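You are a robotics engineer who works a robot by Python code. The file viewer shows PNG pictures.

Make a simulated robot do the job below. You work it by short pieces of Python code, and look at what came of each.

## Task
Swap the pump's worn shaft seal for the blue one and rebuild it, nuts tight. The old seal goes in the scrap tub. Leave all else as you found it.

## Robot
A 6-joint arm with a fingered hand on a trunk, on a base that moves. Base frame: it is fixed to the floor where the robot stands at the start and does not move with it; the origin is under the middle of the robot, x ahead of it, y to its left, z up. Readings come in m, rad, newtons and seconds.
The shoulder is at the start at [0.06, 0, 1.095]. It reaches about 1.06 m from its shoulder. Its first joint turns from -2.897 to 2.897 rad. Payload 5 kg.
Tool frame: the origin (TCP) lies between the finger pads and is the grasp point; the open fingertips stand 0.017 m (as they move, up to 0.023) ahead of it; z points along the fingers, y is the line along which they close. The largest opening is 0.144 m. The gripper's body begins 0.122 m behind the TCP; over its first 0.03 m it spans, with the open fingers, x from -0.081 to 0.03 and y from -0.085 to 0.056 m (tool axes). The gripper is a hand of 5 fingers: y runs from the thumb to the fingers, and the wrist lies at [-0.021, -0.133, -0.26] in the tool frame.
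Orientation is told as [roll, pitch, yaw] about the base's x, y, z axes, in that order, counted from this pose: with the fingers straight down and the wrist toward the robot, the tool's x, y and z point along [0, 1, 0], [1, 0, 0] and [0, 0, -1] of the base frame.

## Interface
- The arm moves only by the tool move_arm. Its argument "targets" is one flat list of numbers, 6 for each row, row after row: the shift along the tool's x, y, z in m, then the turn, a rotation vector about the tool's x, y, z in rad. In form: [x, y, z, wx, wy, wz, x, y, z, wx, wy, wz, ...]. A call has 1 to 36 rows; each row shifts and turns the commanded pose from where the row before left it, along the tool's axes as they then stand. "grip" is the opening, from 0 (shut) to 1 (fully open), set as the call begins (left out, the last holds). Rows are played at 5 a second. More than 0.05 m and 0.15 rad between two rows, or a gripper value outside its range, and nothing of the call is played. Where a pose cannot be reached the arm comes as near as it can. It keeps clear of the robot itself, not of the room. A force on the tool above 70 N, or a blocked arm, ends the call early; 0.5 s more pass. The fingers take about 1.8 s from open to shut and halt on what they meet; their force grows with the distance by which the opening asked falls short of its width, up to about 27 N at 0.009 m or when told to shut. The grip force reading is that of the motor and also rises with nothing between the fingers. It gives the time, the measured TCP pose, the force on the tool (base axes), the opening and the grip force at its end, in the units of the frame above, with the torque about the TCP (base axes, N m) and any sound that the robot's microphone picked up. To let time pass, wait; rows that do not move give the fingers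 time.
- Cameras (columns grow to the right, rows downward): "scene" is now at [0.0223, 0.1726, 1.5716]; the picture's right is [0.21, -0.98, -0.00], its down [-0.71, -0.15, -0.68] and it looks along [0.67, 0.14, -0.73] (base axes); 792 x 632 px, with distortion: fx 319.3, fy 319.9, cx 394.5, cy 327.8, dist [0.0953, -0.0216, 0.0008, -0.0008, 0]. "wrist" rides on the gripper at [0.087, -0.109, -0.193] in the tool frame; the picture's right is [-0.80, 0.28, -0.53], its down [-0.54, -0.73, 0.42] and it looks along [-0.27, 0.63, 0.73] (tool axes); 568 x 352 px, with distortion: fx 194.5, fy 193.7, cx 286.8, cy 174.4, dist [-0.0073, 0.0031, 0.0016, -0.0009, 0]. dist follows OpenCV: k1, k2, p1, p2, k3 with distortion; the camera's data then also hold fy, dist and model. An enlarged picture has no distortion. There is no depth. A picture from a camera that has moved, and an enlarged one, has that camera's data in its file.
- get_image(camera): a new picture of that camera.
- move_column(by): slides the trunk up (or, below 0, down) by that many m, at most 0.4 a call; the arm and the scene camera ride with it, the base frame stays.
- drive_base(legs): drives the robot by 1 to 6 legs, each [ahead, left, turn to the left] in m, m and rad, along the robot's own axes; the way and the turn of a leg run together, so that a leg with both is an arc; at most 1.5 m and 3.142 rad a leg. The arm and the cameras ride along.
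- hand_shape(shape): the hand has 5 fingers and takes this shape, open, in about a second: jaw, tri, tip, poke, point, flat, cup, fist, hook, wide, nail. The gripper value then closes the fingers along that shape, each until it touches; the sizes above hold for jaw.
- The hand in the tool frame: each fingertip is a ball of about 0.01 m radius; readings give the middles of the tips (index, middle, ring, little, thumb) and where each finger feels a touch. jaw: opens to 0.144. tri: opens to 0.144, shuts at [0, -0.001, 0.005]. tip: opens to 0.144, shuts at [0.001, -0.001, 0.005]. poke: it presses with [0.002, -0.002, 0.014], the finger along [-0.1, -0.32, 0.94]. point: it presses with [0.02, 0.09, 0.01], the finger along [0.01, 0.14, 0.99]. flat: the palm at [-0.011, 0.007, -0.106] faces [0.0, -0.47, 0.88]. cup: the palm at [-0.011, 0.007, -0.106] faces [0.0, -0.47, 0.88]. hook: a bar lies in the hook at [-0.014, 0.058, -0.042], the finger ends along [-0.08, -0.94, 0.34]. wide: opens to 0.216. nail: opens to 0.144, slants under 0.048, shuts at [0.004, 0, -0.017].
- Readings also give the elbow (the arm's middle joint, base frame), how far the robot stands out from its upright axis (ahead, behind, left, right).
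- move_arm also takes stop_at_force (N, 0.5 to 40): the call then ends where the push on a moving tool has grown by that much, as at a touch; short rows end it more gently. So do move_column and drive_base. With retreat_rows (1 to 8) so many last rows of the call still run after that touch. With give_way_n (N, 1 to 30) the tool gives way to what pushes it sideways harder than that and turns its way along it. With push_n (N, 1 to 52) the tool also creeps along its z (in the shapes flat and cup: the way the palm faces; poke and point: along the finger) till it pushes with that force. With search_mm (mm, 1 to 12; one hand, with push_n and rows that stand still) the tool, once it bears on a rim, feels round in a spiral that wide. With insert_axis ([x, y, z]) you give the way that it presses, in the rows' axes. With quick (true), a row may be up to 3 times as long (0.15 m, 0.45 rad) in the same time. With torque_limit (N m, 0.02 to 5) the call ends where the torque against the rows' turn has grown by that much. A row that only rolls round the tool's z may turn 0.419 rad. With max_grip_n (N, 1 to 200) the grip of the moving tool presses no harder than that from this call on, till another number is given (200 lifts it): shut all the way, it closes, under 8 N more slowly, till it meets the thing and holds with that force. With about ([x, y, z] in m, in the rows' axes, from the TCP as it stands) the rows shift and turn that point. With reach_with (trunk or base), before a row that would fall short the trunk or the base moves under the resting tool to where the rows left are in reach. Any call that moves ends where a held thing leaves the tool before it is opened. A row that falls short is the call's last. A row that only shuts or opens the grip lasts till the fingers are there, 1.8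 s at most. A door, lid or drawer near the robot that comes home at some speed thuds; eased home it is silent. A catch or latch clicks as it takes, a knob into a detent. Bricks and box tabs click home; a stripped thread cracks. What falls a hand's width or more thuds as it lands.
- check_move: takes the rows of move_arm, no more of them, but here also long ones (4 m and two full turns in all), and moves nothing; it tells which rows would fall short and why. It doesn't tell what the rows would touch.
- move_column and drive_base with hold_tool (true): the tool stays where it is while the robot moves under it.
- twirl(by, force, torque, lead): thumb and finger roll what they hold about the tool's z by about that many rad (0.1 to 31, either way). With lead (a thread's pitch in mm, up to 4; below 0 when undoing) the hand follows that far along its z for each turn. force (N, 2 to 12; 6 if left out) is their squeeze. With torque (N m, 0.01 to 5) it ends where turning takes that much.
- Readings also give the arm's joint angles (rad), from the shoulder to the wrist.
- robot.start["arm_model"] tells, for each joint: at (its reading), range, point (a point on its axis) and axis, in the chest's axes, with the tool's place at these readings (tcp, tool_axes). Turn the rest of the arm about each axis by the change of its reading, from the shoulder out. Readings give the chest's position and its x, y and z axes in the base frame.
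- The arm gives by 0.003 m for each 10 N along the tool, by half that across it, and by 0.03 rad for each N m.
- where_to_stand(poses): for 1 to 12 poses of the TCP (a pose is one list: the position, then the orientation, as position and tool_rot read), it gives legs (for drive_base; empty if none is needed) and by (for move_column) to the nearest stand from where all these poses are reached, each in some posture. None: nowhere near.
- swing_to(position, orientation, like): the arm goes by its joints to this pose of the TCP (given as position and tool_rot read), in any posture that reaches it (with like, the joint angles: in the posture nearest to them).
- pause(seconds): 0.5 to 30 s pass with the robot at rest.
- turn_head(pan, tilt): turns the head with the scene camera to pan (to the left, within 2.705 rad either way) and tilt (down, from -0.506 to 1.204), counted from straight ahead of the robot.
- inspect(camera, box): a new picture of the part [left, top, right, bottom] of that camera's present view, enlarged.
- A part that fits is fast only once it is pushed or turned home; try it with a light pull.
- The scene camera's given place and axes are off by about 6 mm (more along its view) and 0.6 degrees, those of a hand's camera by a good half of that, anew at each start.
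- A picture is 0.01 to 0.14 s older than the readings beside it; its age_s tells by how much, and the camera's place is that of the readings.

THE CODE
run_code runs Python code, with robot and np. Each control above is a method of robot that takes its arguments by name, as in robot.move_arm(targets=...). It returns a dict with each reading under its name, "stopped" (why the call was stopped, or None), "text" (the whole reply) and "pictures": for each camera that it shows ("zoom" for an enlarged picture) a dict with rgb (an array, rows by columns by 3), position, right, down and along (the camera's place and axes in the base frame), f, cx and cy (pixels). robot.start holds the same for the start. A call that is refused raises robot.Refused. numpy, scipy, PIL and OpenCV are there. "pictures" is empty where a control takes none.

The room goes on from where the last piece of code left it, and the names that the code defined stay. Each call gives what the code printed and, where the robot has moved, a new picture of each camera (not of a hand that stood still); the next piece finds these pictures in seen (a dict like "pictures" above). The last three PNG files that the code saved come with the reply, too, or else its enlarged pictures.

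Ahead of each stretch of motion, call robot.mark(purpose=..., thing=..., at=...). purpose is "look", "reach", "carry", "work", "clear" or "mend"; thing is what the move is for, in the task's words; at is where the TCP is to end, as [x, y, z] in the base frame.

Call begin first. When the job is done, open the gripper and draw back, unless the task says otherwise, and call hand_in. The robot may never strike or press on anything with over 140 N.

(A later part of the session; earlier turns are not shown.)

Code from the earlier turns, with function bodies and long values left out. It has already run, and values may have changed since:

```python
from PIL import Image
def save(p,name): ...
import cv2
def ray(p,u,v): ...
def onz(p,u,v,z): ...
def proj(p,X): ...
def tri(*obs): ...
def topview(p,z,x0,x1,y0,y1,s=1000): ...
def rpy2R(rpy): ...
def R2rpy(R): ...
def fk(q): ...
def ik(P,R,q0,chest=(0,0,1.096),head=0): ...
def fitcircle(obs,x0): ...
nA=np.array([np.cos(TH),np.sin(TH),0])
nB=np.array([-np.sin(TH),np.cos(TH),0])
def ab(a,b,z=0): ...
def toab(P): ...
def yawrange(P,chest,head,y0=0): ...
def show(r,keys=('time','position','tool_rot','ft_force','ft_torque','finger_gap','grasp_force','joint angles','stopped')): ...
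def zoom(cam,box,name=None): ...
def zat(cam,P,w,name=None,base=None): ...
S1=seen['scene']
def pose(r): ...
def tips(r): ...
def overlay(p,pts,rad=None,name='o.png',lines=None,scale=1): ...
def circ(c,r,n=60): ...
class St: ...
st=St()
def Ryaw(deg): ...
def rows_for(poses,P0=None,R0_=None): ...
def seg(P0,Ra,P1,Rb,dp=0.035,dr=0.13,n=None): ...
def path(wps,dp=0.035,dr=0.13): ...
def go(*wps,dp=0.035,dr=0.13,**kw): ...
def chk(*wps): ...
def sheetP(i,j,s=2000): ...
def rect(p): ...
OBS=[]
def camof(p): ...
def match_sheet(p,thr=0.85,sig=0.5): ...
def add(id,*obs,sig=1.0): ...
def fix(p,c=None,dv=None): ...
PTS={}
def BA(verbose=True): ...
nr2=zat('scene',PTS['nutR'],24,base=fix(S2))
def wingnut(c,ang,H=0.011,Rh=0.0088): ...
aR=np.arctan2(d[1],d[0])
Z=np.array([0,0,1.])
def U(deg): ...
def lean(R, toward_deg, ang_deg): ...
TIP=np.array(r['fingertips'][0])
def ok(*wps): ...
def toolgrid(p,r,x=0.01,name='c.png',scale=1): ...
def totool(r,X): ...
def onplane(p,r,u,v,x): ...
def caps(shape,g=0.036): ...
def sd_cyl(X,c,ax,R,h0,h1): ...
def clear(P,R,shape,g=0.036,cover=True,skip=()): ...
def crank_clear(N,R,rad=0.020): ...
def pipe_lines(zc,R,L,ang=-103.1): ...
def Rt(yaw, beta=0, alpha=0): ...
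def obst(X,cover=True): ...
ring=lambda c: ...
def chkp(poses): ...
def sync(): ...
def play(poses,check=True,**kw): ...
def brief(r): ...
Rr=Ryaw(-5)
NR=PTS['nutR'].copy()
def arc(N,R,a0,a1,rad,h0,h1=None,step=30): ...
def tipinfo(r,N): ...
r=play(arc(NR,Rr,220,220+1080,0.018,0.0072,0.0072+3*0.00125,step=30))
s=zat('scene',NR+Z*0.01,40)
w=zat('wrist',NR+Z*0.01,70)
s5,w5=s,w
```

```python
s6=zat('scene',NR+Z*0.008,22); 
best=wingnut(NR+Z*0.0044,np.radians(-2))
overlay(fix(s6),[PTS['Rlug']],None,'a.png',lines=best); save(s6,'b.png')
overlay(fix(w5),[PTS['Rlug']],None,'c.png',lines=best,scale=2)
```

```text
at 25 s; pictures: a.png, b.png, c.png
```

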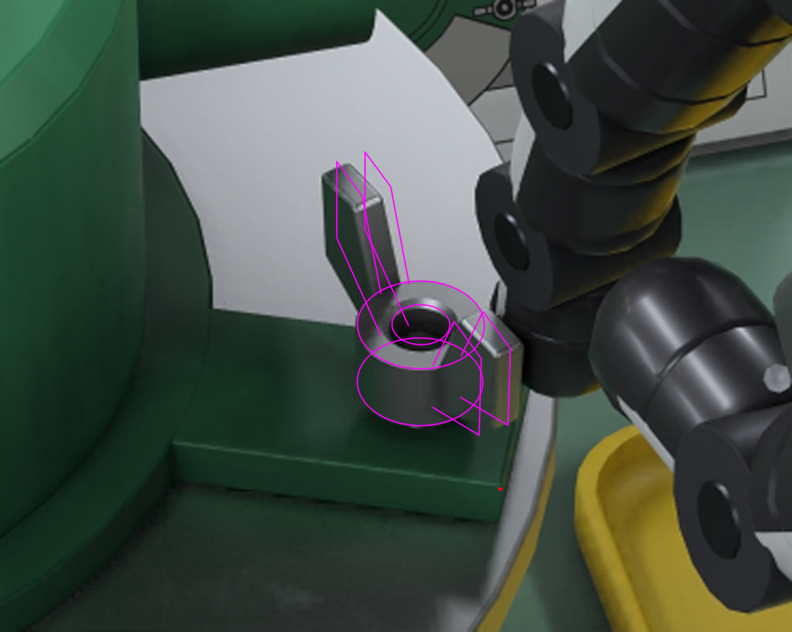

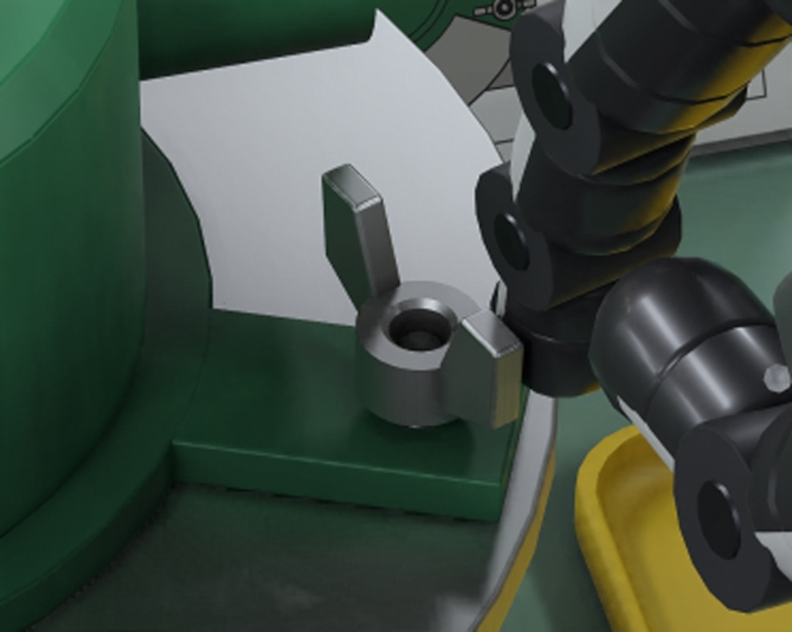

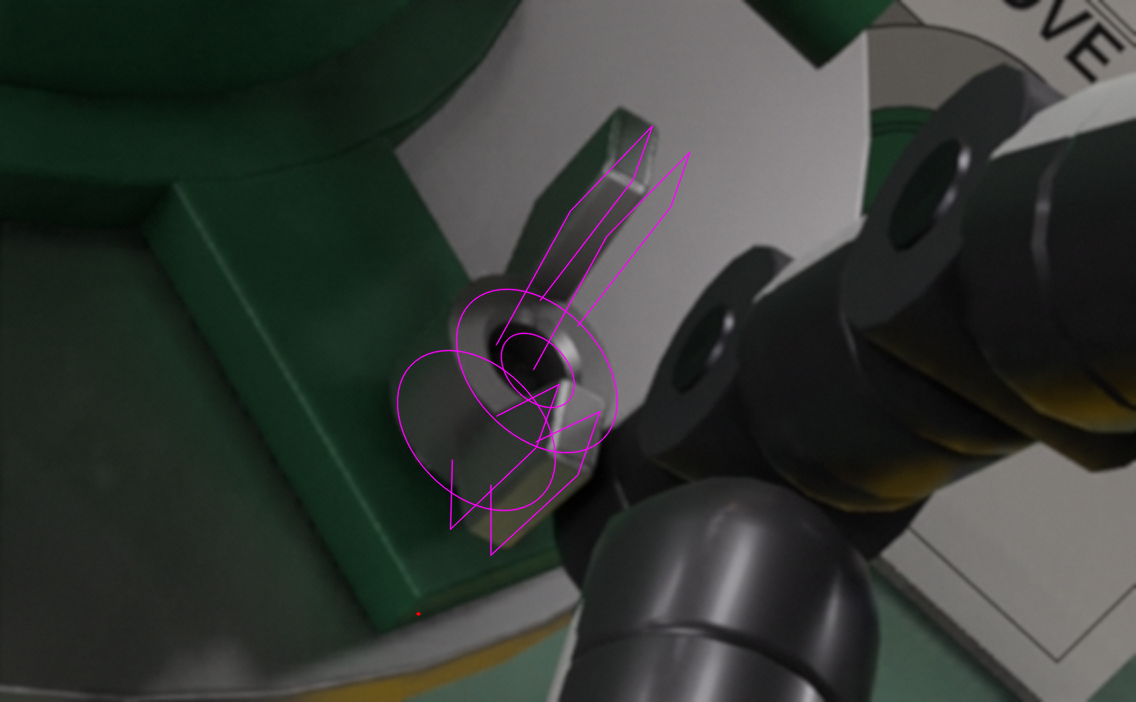

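```python
def warp_to(p,ref,Zp):
    # resample p into ref's view, assuming points on the plane z=Zp
    H,W=ref['rgb'].shape[:2]; uu,vv=np.meshgrid(np.arange(W),np.arange(H))
    d=ref['along']+np.multiply.outer((uu-ref['cx'])/ref['f'],ref['right'])+np.multiply.outer((vv-ref['cy'])/ref['f'],ref['down'])
    X=ref['position']+d*((Zp-ref['position'][2])/d[...,2])[...,None]
    uv=proj(p,X.reshape(-1,3)).reshape(H,W,2).astype(np.float32)
    return cv2.remap(p['rgb'],uv[...,0],uv[...,1],cv2.INTER_CUBIC)
def shift(imA,imB,box,s=20):
    l,t,r_,b=box; g=lambda im:cv2.GaussianBlur(cv2.cvtColor(im,cv2.COLOR_RGB2GRAY).astype(np.float32),(0,0),1.2)
    M=cv2.matchTemplate(g(imB)[t-s:b+s,l-s:r_+s],g(imA)[t:b,l:r_],cv2.TM_CCOEFF_NORMED); y,x=np.unravel_index(M.argmax(),M.shape)
    x=min(max(x,1),2*s-1); y=min(max(y,1),2*s-1)
    dx=0.5*(M[y,x-1]-M[y,x+1])/(M[y,x-1]-2*M[y,x]+M[y,x+1]); dy=0.5*(M[y-1,x]-M[y+1,x])/(M[y-1,x]-2*M[y,x]+M[y+1,x])
    return np.array([x-s+dx,y-s+dy]),M[y,x]
B6=warp_to(fix(s6),fix(nr2),1.06)
print(nr2['f'],s6['f'],shift(nr2['rgb'],B6,(130,380,330,480)),shift(nr2['rgb'],B6,(400,440,500,500)))
Image.fromarray(np.hstack([nr2['rgb'][120:520,220:600],B6[120:520,220:600]])).resize((1520,800),Image.BICUBIC).save('a.png')
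print(proj(fix(nr2),NR),proj(fix(nr2),NR+Z*0.001))
```

```text
5255.3 5255.3 (array([-3.4698,  1.0858]), np.float32(0.7177419)) (array([-0.8951,  1.3208]), np.float32(0.9719198))
[[402.5775 314.4754]] [[402.6587 309.2974]]
at 25 s; pictures: a.png
```

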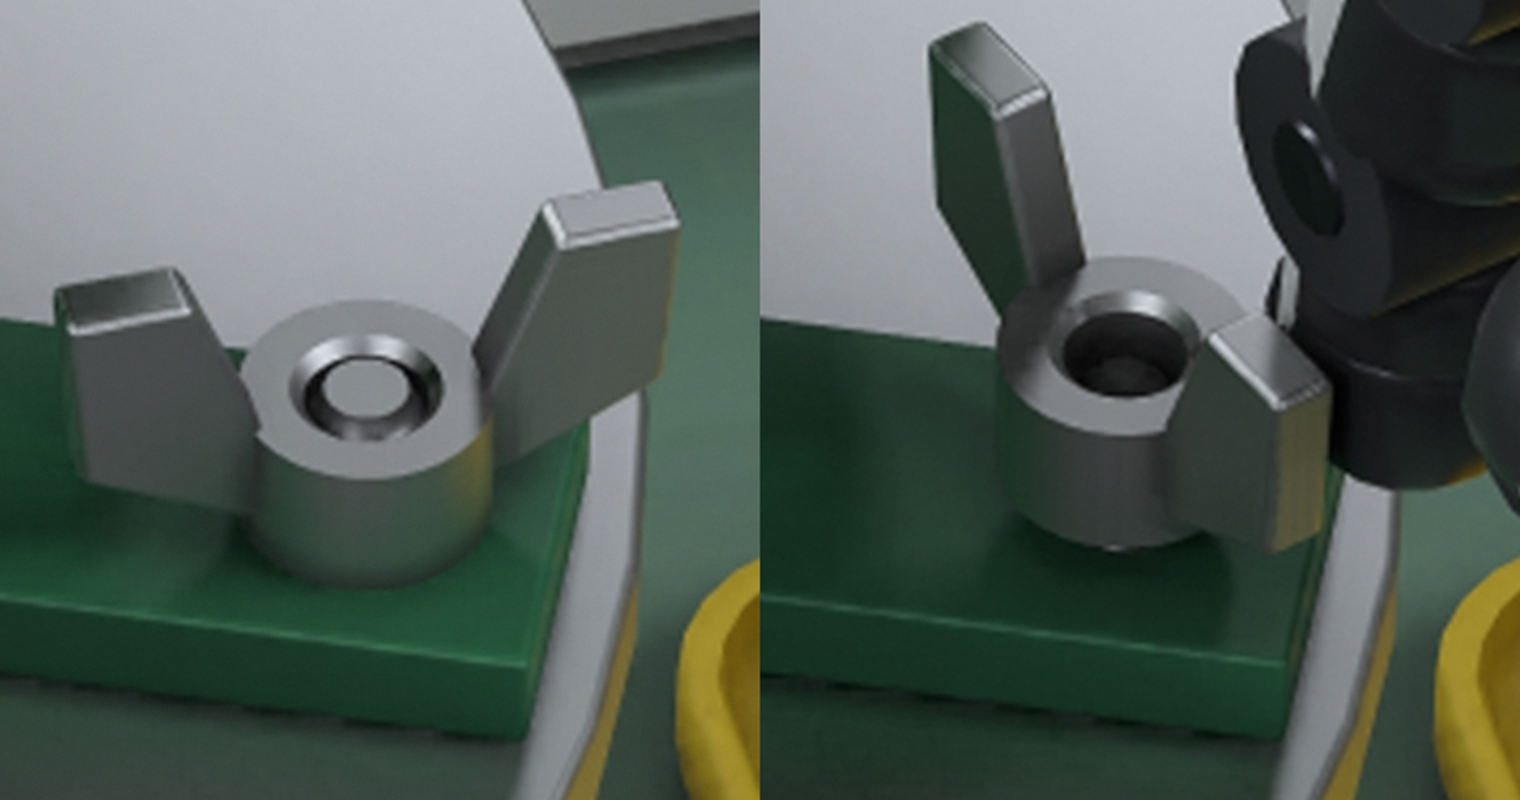

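```python
r=play(arc(NR,Rr,220,360+120,0.018,0.0105,0.0105,step=20)); brief(r); tipinfo(r,NR)
s7=zat('scene',NR+Z*0.008,22); B7=warp_to(fix(s7),fix(nr2),1.06)
print(shift(nr2['rgb'],B7,(400,440,500,500)))
Image.fromarray(np.hstack([B6[120:520,220:600],B7[120:520,220:600]])).resize((1520,800),Image.BICUBIC).save('a.png')
w=zat('wrist',NR+Z*0.01,70,'b.png')
```

```text
t 28.3 P [0.613, -0.0209, 1.0796] rot [-0.3 -0.2 -4.9] F [3.0, 2.1, -0.1] T [0.02, 0.0, 0.14] gap 0.0 gf 0.0 stop None ['touch: [[0.0126, 0.0839, -0.005], -, -, -, -]']
  tip ang 118.4 rad 0.0205 h 0.0127  Ftan -3.6 Frad 0.4 Fz -0.1 [0.0222, 0.0872, -0.0001]
(array([ 16.5066, -20.4016]), np.float32(0.27593848))
at 29 s; pictures: scene, wrist, a.png, b.png
```

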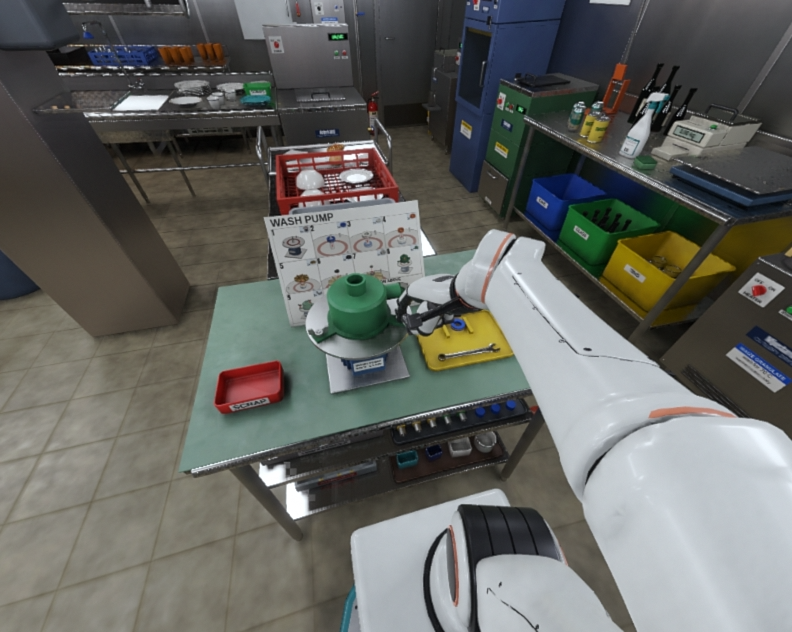

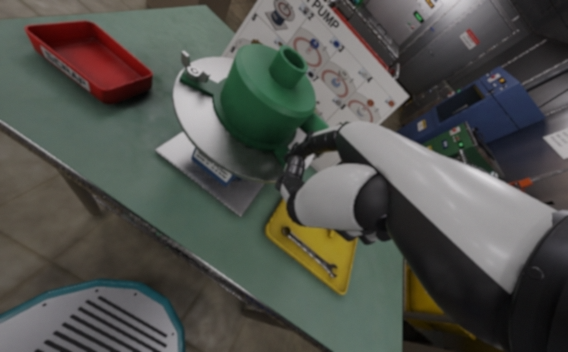

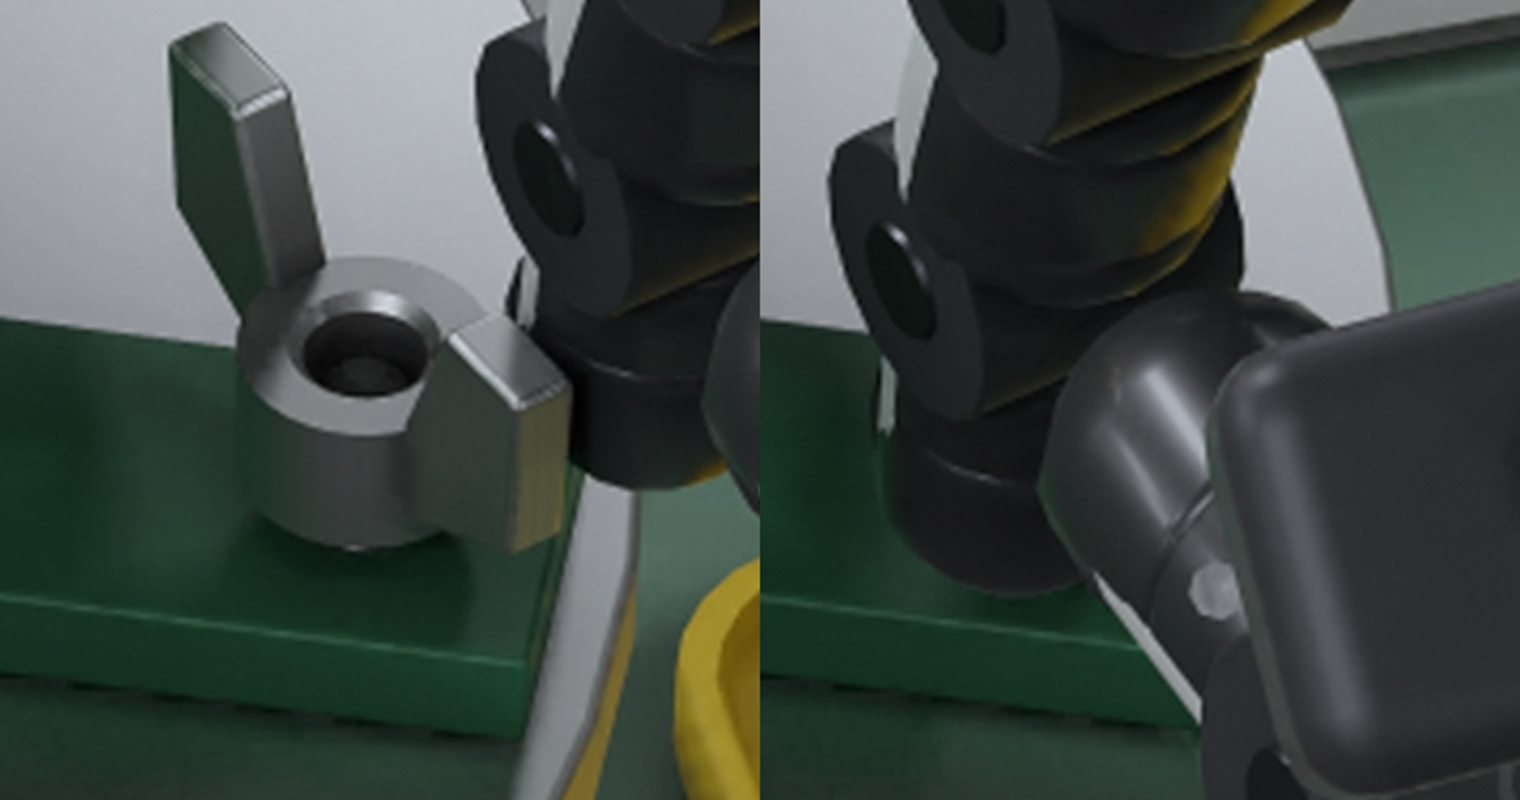

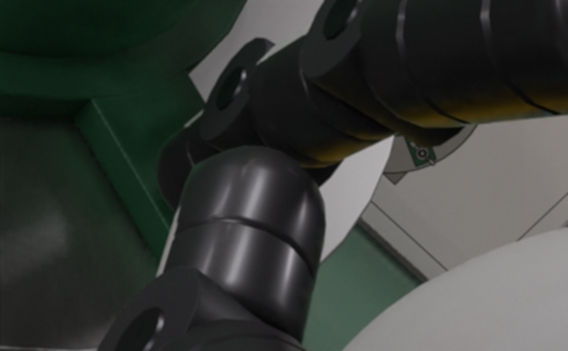

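```python
r=play(arc(NR,Rr,120,170,0.0165,0.0095,0.009,step=17)); brief(r); tipinfo(r,NR)
r=play(arc(NR,Rr,170,235,0.0165,0.009,0.009,step=17)); brief(r); tipinfo(r,NR)
s7=zat('scene',NR+Z*0.008,22); B7=warp_to(fix(s7),fix(nr2),1.06)
print(shift(nr2['rgb'],B7,(400,440,500,500)))
Image.fromarray(np.hstack([B6[120:520,220:600],B7[120:520,220:600]])).resize((1520,800),Image.BICUBIC).save('a.png')
w=zat('wrist',NR+Z*0.01,70,'b.png')
```

```text
t 29.7 P [0.6042, -0.0327, 1.0758] rot [-0.1  0.  -4.5] F [-1.3, 3.7, 0.9] T [-0.01, -0.07, 0.35] gap 0.1363 gf 0.2 stop None ['touch: [[0.0135, 0.0976, -0.0021], -, -, -, -]']
  tip ang 172.7 rad 0.0202 h 0.0079  Ftan -3.5 Frad 1.8 Fz 0.9 [0.0177, 0.0862, 0.0007]
t 31.2 P [0.6117, -0.051, 1.0762] rot [-0.2  0.1 -5.2] F [-1.0, 0.7, -0.3] T [-0.02, -0.02, 0.0] gap 0.1363 gf 0.1 stop None []
  tip ang 235.6 rad 0.0171 h 0.0088  Ftan -1.2 Frad -0.0 Fz -0.3 [0.0206, 0.0887, 0.0]
(array([-0.2855,  2.3284]), np.float32(0.96746945))
at 31 s; pictures: scene, wrist, a.png, b.png
```

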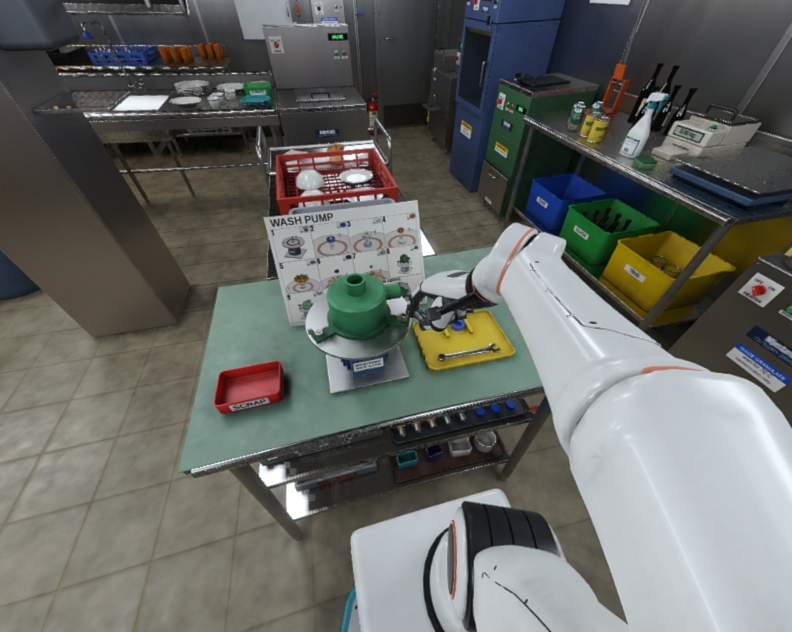

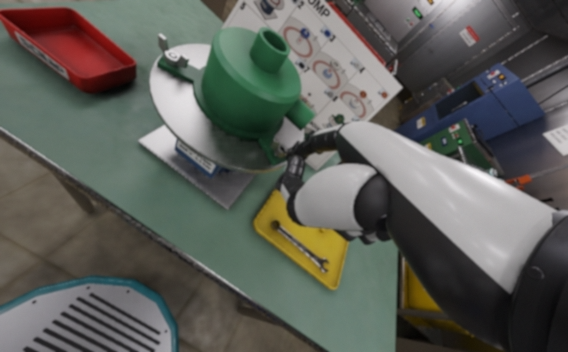

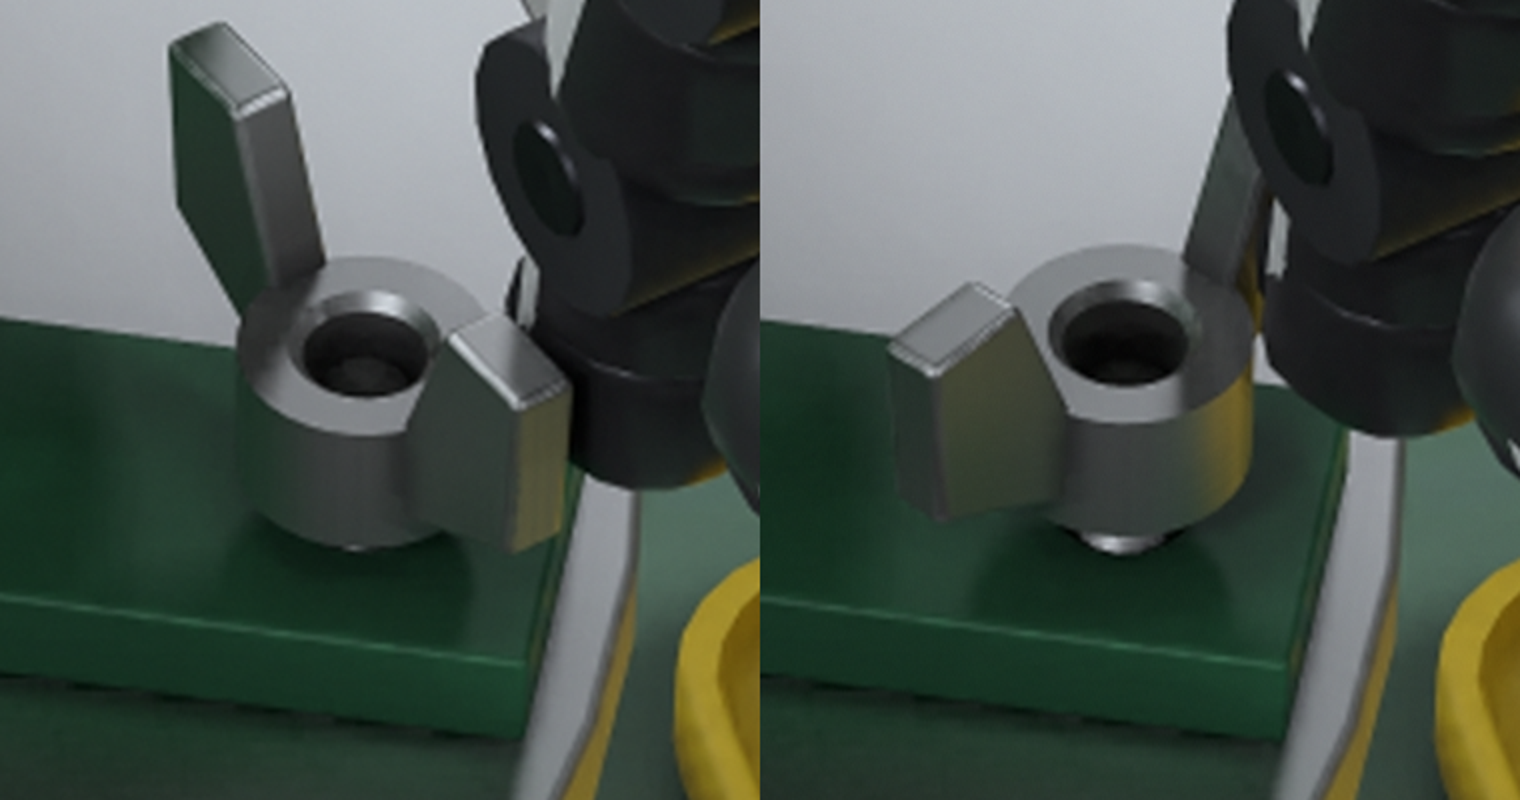

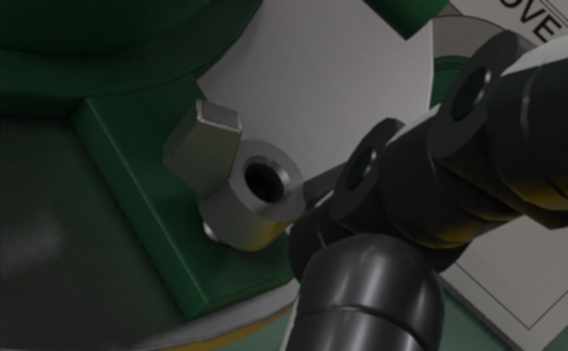

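```python
def nutview(N,ref,name='a.png',prev=None,lug=(400,440,500,500)):
    s=zat('scene',N+Z*0.008,22); B=warp_to(fix(s),fix(ref),1.06)
    d,c=shift(ref['rgb'],B,lug); print('shift',d,c)
    if c>0.8: B=cv2.warpAffine(B,np.float32([[1,0,-d[0]],[0,1,-d[1]]]),B.shape[1::-1],flags=cv2.INTER_CUBIC)
    im=cv2.resize(B[100:500,220:600],None,fx=2,fy=2,interpolation=cv2.INTER_CUBIC)
    for k in range(0,14):
        u,v=proj(fix(ref),N+Z*0.001*k)[0]; x,y=int((u-220)*2),int((v-100)*2)
        cv2.line(im,(x-4-6*(k%5==0),y),(x+4+6*(k%5==0),y),(255,0,0) if k%5==0 else (255,255,0),1)
    Image.fromarray(im if prev is None else np.hstack([prev,im])).save(name); return im
pv=nutview(NR,nr2)
r=play(arc(NR,Rr,235,235+360,0.0178,0.010,0.0115,step=20)); brief(r); tipinfo(r,NR)
pv=nutview(NR,nr2,prev=pv)
```

```text
shift [-0.2736  2.3451] 0.9673663
t 35.3 P [0.6099, -0.0507, 1.0794] rot [-0.2  0.1 -5.2] F [-0.5, 0.0, 0.7] T [-0.04, 0.0, 0.02] gap 0.1363 gf 0.1 stop None []
  tip ang 230.5 rad 0.0180 h 0.0120  Ftan -0.4 Frad 0.3 Fz 0.7 [0.0206, 0.0887, 0.0]
shift [-0.1921  2.2336] 0.97125363
at 35 s; pictures: scene, wrist, a.png
```

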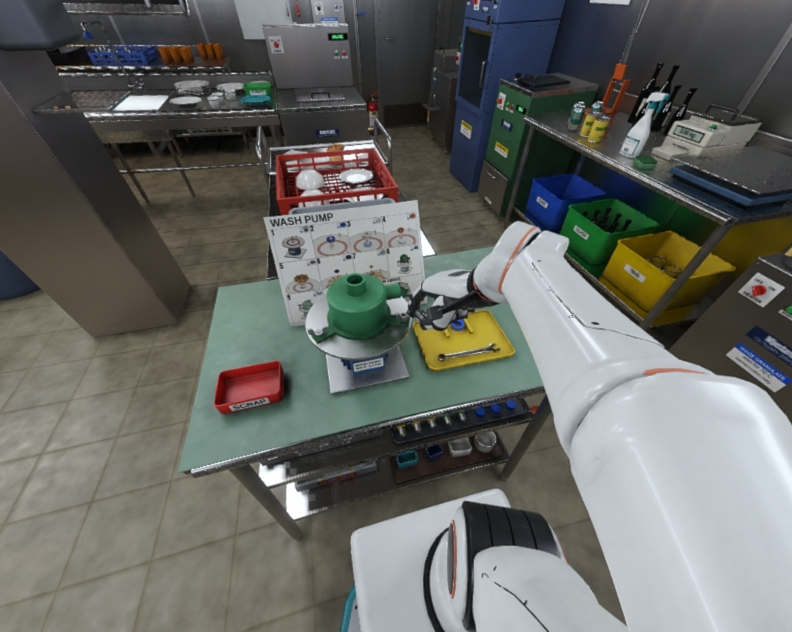

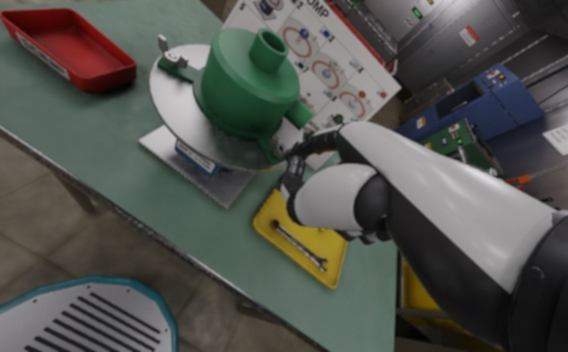

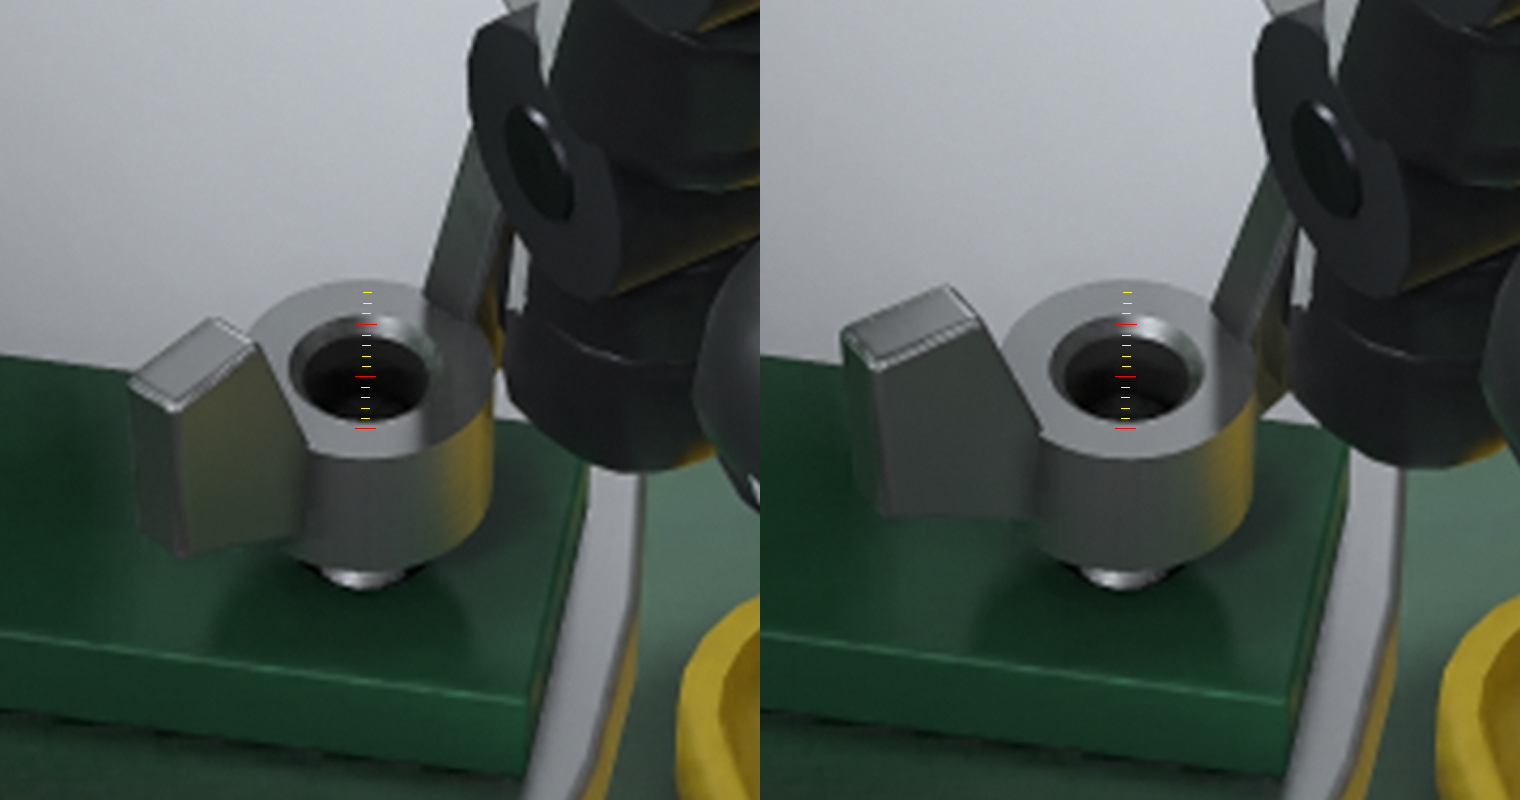

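```python
r=play(arc(NR,Rr,235,338,0.0185,0.0115,0.0115,step=13)); brief(r); tipinfo(r,NR)
robot.mark(purpose="reach",thing="right wing nut",at=list(NR+Z*0.008))
P=NR+0.019*U(325)+Z*0.03-Rr@TIP
r=go((P,Rr,0.015),(P+Z*0.03+U(200)*0.005,Rr)); brief(r)
pv=nutview(NR,nr2,prev=pv)
def abview(p,z,name,s=900,a0=0.5,a1=1.2,b0=-0.45,b1=0.7):
    aa=np.arange(a1,a0,-1/s); bb=np.arange(b1,b0,-1/s); Bb,Aa=np.meshgrid(bb,aa)
    X=np.outer(Aa.ravel(),nA)+np.outer(Bb.ravel(),nB)+Z*z
    uv=proj(p,X).reshape(Aa.shape+(2,)).astype(np.float32); im=cv2.remap(p['rgb'],uv[...,0],uv[...,1],cv2.INTER_CUBIC)
    for a in np.arange(np.ceil(a0*10)/10,a1,0.1):
        y=int((a1-a)*s); cv2.line(im,(0,y),(im.shape[1],y),(255,255,255),1); cv2.putText(im,'%.1f'%a,(2,y-2),0,0.4,(255,255,0))
    for b in np.arange(np.ceil(b0*10)/10,b1,0.1):
        x=int((b1-b)*s); cv2.line(im,(x,0),(x,im.shape[0]),(255,255,255),1); cv2.putText(im,'%.1f'%b,(x+2,12),0,0.4,(255,255,0))
    Image.fromarray(im).save(name)
abview(fix(S1),0.903,'b.png')
```

```text
t 37.8 P [0.6366, -0.0443, 1.0796] rot [-0.2  0.  -5.2] F [0.2, -0.9, 0.3] T [-0.02, -0.04, 0.02] gap 0.1363 gf 0.1 stop None []
  tip ang 333.8 rad 0.0170 h 0.0124  Ftan -0.7 Frad 0.6 Fz 0.3 [0.0206, 0.0887, 0.0]
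t 38.8 P [0.6301, -0.0495, 1.1276] rot [-0.2 -0.1 -5.2] F [-0.5, 0.1, 0.1] T [-0.02, -0.02, -0.04] gap 0.1363 gf 0.1 stop None []
shift [0.0952 0.3387] 0.9948858
at 39 s; pictures: scene, wrist, a.png, b.png
```

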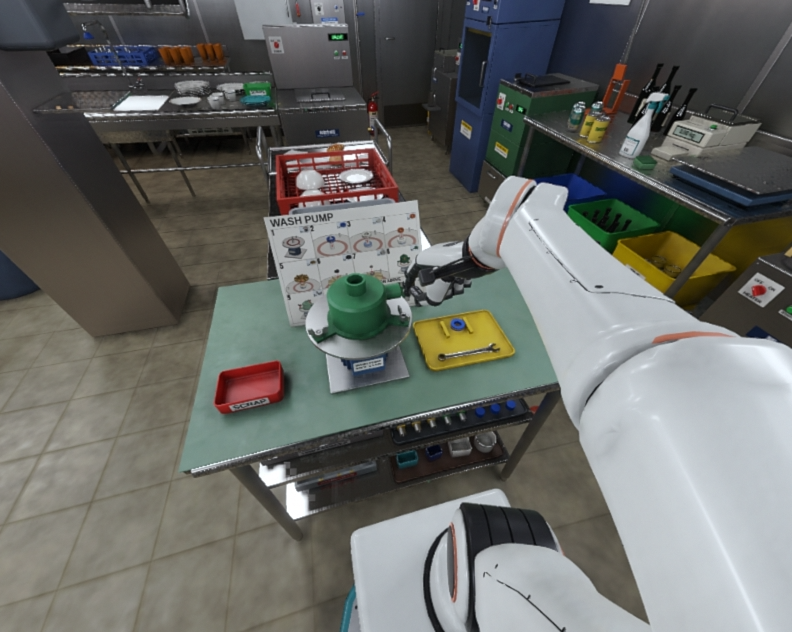

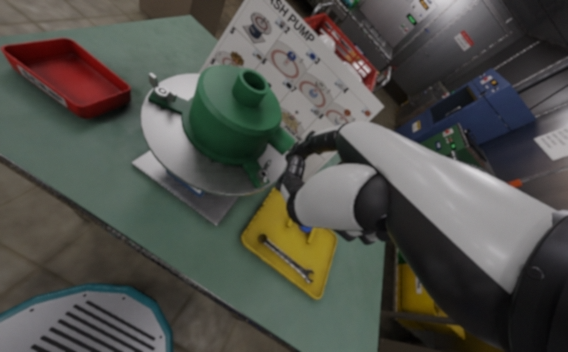

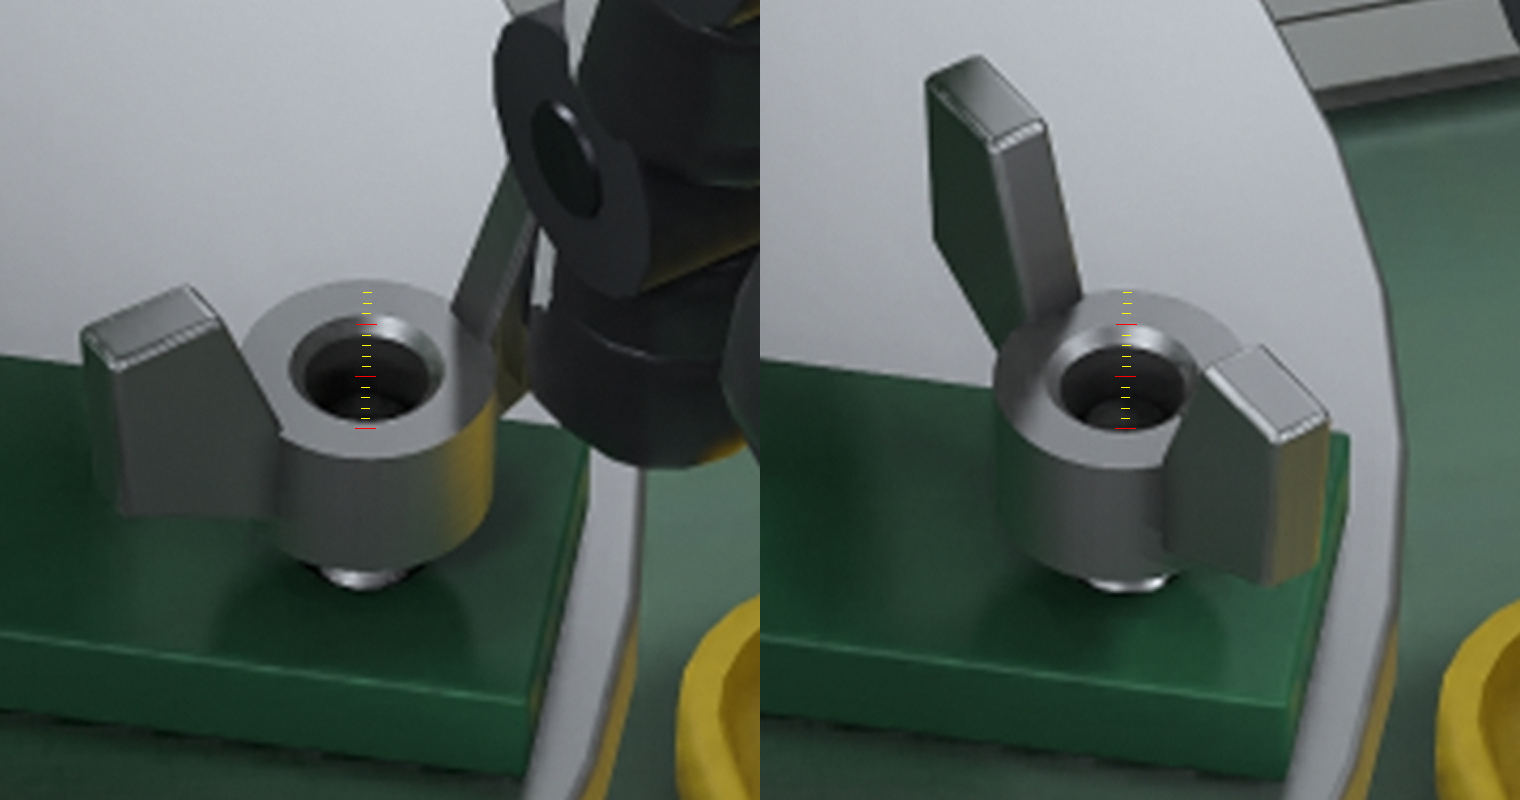

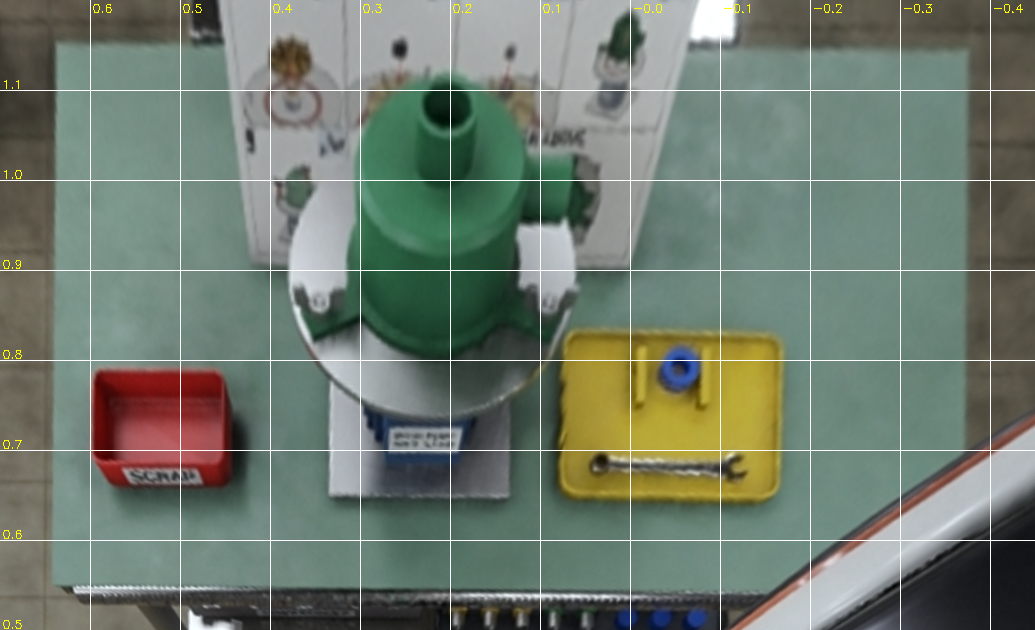

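```python
MID=np.array([0.001,-0.0013,0.005])
def mid(r): t=tips(r); return (t[0]+t[4])/2
def pathclear(ps,shape,g=0.036,cover=True,skip=()): return min(clear(P,R,shape,g,cover,skip) for P,R in ps)
RpR=Rt(-72,12); G=NR+Z*(0.0049-0.002)
print('open here',clear(st.P,st.R,'tip',0.144))
sync()
ps=path([(G-RpR@MID+Z*0.055+U(220)*0.01,RpR),(G-RpR@MID+Z*0.022,RpR,0.017)])
print([clear(P,R,'tip',g)[0] for (P,R),g in zip(ps,np.maximum(0.036,0.144-0.016*np.arange(len(ps))))], clear(G-RpR@MID,RpR,'tip',0.036),chkp(ps+[(G-RpR@MID,RpR)]))
```

```text
open here (0.034, 'pipe')
[0.0346, 0.0393, 0.043, 0.0455, 0.0466, 0.0464, 0.0448, 0.0418, 0.0362, 0.0263, 0.0228, 0.0195, 0.0162] (0.0106, 'plate') every row is in reach
at 39 s; pictures: scene, wrist
```

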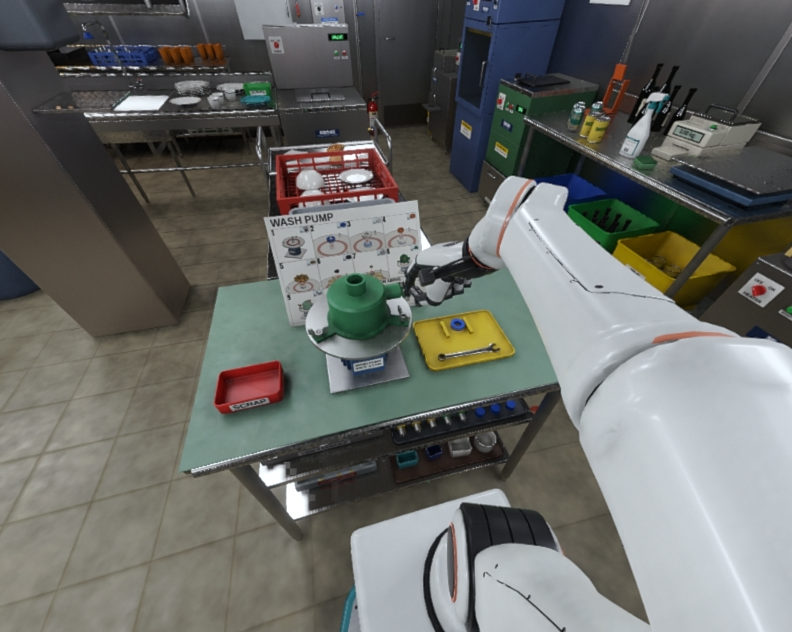

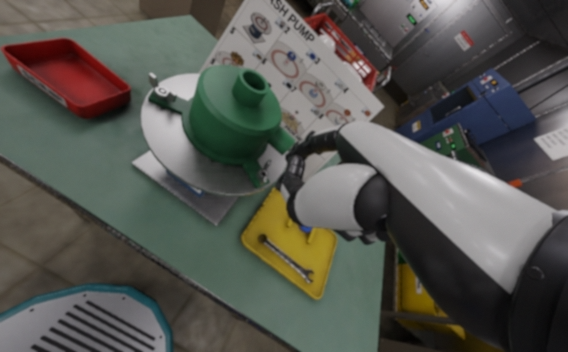

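```python
r=robot.hand_shape(shape="tip")
r=play(ps,grip=0.26); brief(r); print(mid(r),G,r['fingertips'][0],r['fingertips'][4])
r5=r
w=zat('wrist',NR+Z*0.012,90); overlay(fix(w),tips(r)[[0,4]],0.009,'a.png',lines=wingnut(NR+Z*0.0049,np.radians(6)),scale=2); w5=w
s=zat('scene',NR+Z*0.012,50); overlay(fix(s),tips(r)[[0,4]],0.009,'b.png',lines=wingnut(NR+Z*0.0049,np.radians(6)))
W5=robot.get_image(camera='wrist')['pictures']['wrist']
```

```text
t 43.4 P [0.7105, -0.0249, 1.0961] rot [ 11.6   0.  -72. ] F [0.5, 0.0, 0.7] T [0.0, 0.01, 0.0] gap 0.0361 gf 0.0 stop None []
[ 0.7116 -0.0238  1.0916] [ 0.7116 -0.0243  1.07  ] [0.0007, 0.0293, 0.0061] [0.0002, -0.0307, 0.0033]
at 43 s; pictures: scene, wrist, a.png, b.png
```

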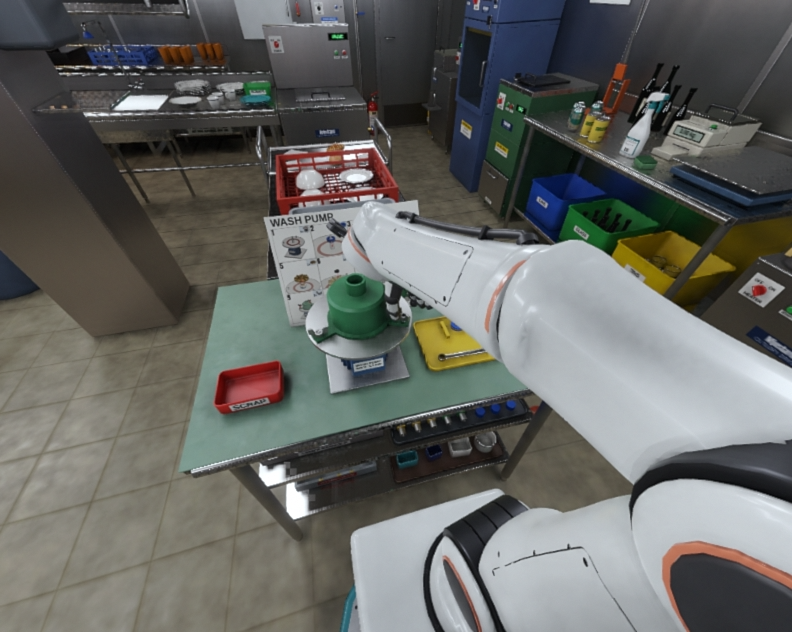

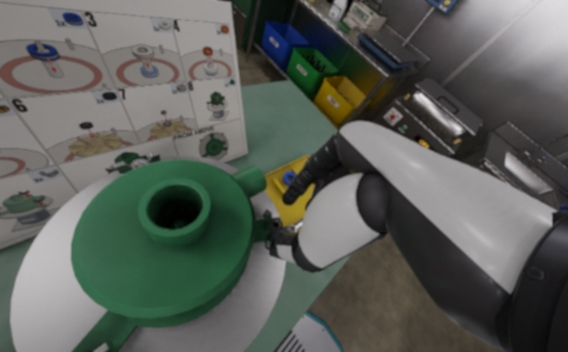

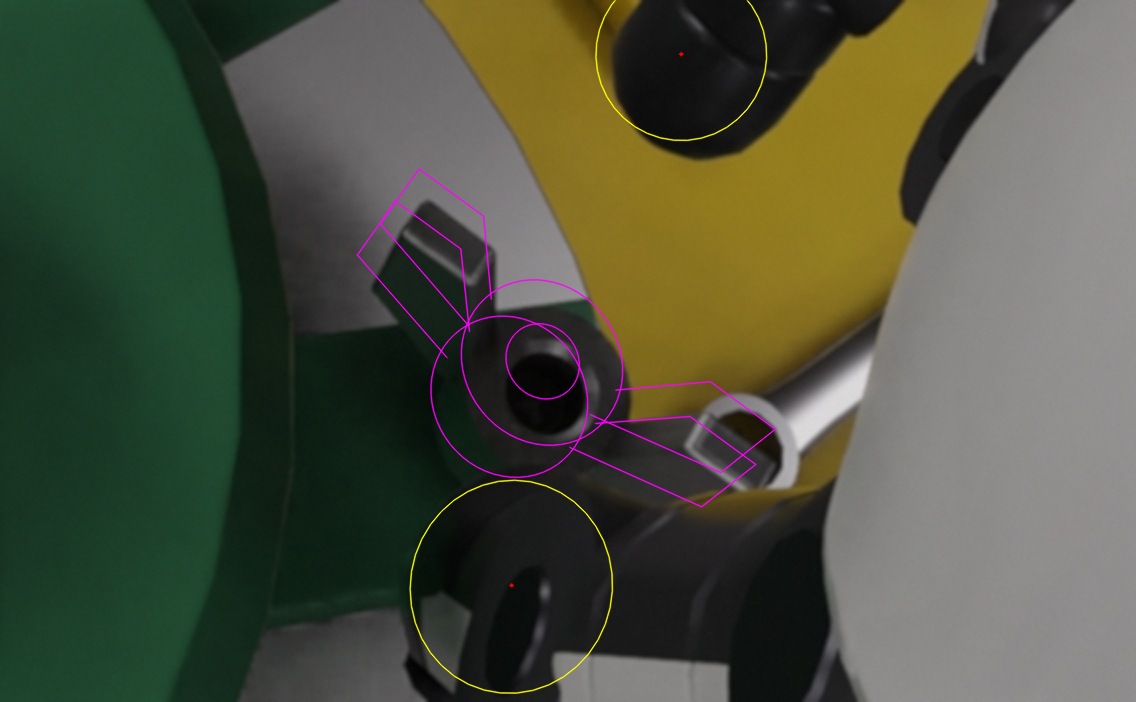

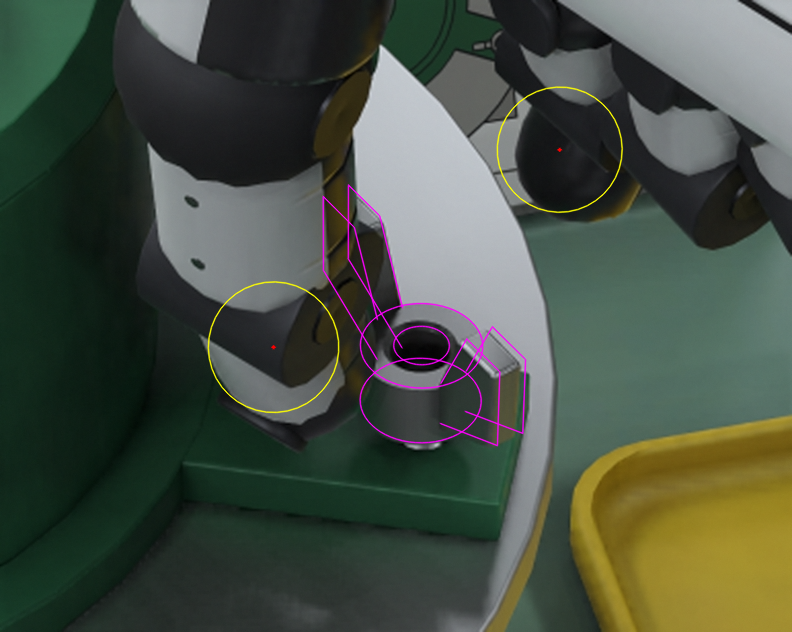

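```python
def addoff(id,p,u,v,off,sig=1.5):
    q=dict(p); q['position']=np.array(p['position'])-np.array(off); OBS.append((q,id,u,v,sig))
addoff('nutR',w5,549/2,392/2,Z*0.0049,1.0)
shw5=zoom('wrist',[0,0,260,190]); print(match_sheet(shw5))
inl5=zat('wrist',PTS['inlet'],100); overlay(fix(inl5),PTS['inlet'],None,'a.png',lines=[circ(PTS['inlet'],0.022),circ(PTS['inlet'],0.017)],scale=2)
BA()
overlay(fix(inl5),PTS['inlet'],None,'b.png',lines=[circ(PTS['inlet'],0.022),circ(PTS['inlet'],0.017)],scale=2)
overlay(fix(w5),tips(r5)[[0,4]],0.009,'c.png',lines=wingnut(PTS['nutR']+Z*0.0049,np.radians(6)),scale=2)
```

```text
13
Llug [0.7372 0.1755 1.059 ] [0.0032 0.0011 0.0033]
Llugb [0.7393 0.1753 1.0503] [0.0032 0.001  0.0034]
Lw1 [0.7588 0.1814 1.082 ] [0.0034 0.0011 0.0033]
Lw2 [0.7509 0.1477 1.0817] [0.0033 0.0011 0.0032]
Rlug [ 0.6906 -0.0238  1.0577] [0.0026 0.0013 0.0029]
Rlugb [ 0.6905 -0.0239  1.0514] [0.0025 0.0013 0.0029]
Rw1 [ 0.7146 -0.0052  1.0815] [0.0027 0.0013 0.0029]
Rw2 [ 0.707  -0.0394  1.0808] [0.0026 0.0013 0.0028]
baseFL [0.7043 0.1794 0.9069] [0.0016 0.0012 0.0025]
inlet [0.7743 0.0614 1.161 ] [0.0014 0.0009 0.0019]
nutL [0.755  0.1647 1.0691] [0.0012 0.001  0.0019]
nutR [ 0.7109 -0.0221  1.0683] [0.0007 0.0008 0.0017]
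rib1a [ 0.7222 -0.1722  0.915 ] [0.0015 0.0013 0.0025]
rib1b [ 0.7777 -0.1869  0.917 ] [0.0016 0.0013 0.0024]
ring [ 0.6705 -0.1174  0.9144] [0.001  0.001  0.0021]
seal [ 0.7489 -0.2232  0.9174] [0.0012 0.0012 0.0023]
ti1s [ 0.6097 -0.2961  1.2612] [0.0015 0.0021 0.002 ]
ti2s [ 0.6843 -0.0742  1.184 ] [0.0015 0.0016 0.0013]
ti2w [ 0.6841 -0.0758  1.1845] [0.0009 0.0009 0.0011]
  big nutL wrist 20 88 [3.1 0.6]
{'scene': array([-0.0004,  0.0001, -0.0052, -0.0027, -0.007 ,  0.0067]), 'wrist': array([-0.0005,  0.0001, -0.001 ,  0.0007, -0.0012, -0.001 ])} [0.0015 0.0015 0.0021 0.0018 0.0018 0.0022 0.001  0.0009 0.0017 0.0017 0.0017 0.0021] rms 0.3929870416823311
at 43 s; pictures: a.png, b.png, c.png
```

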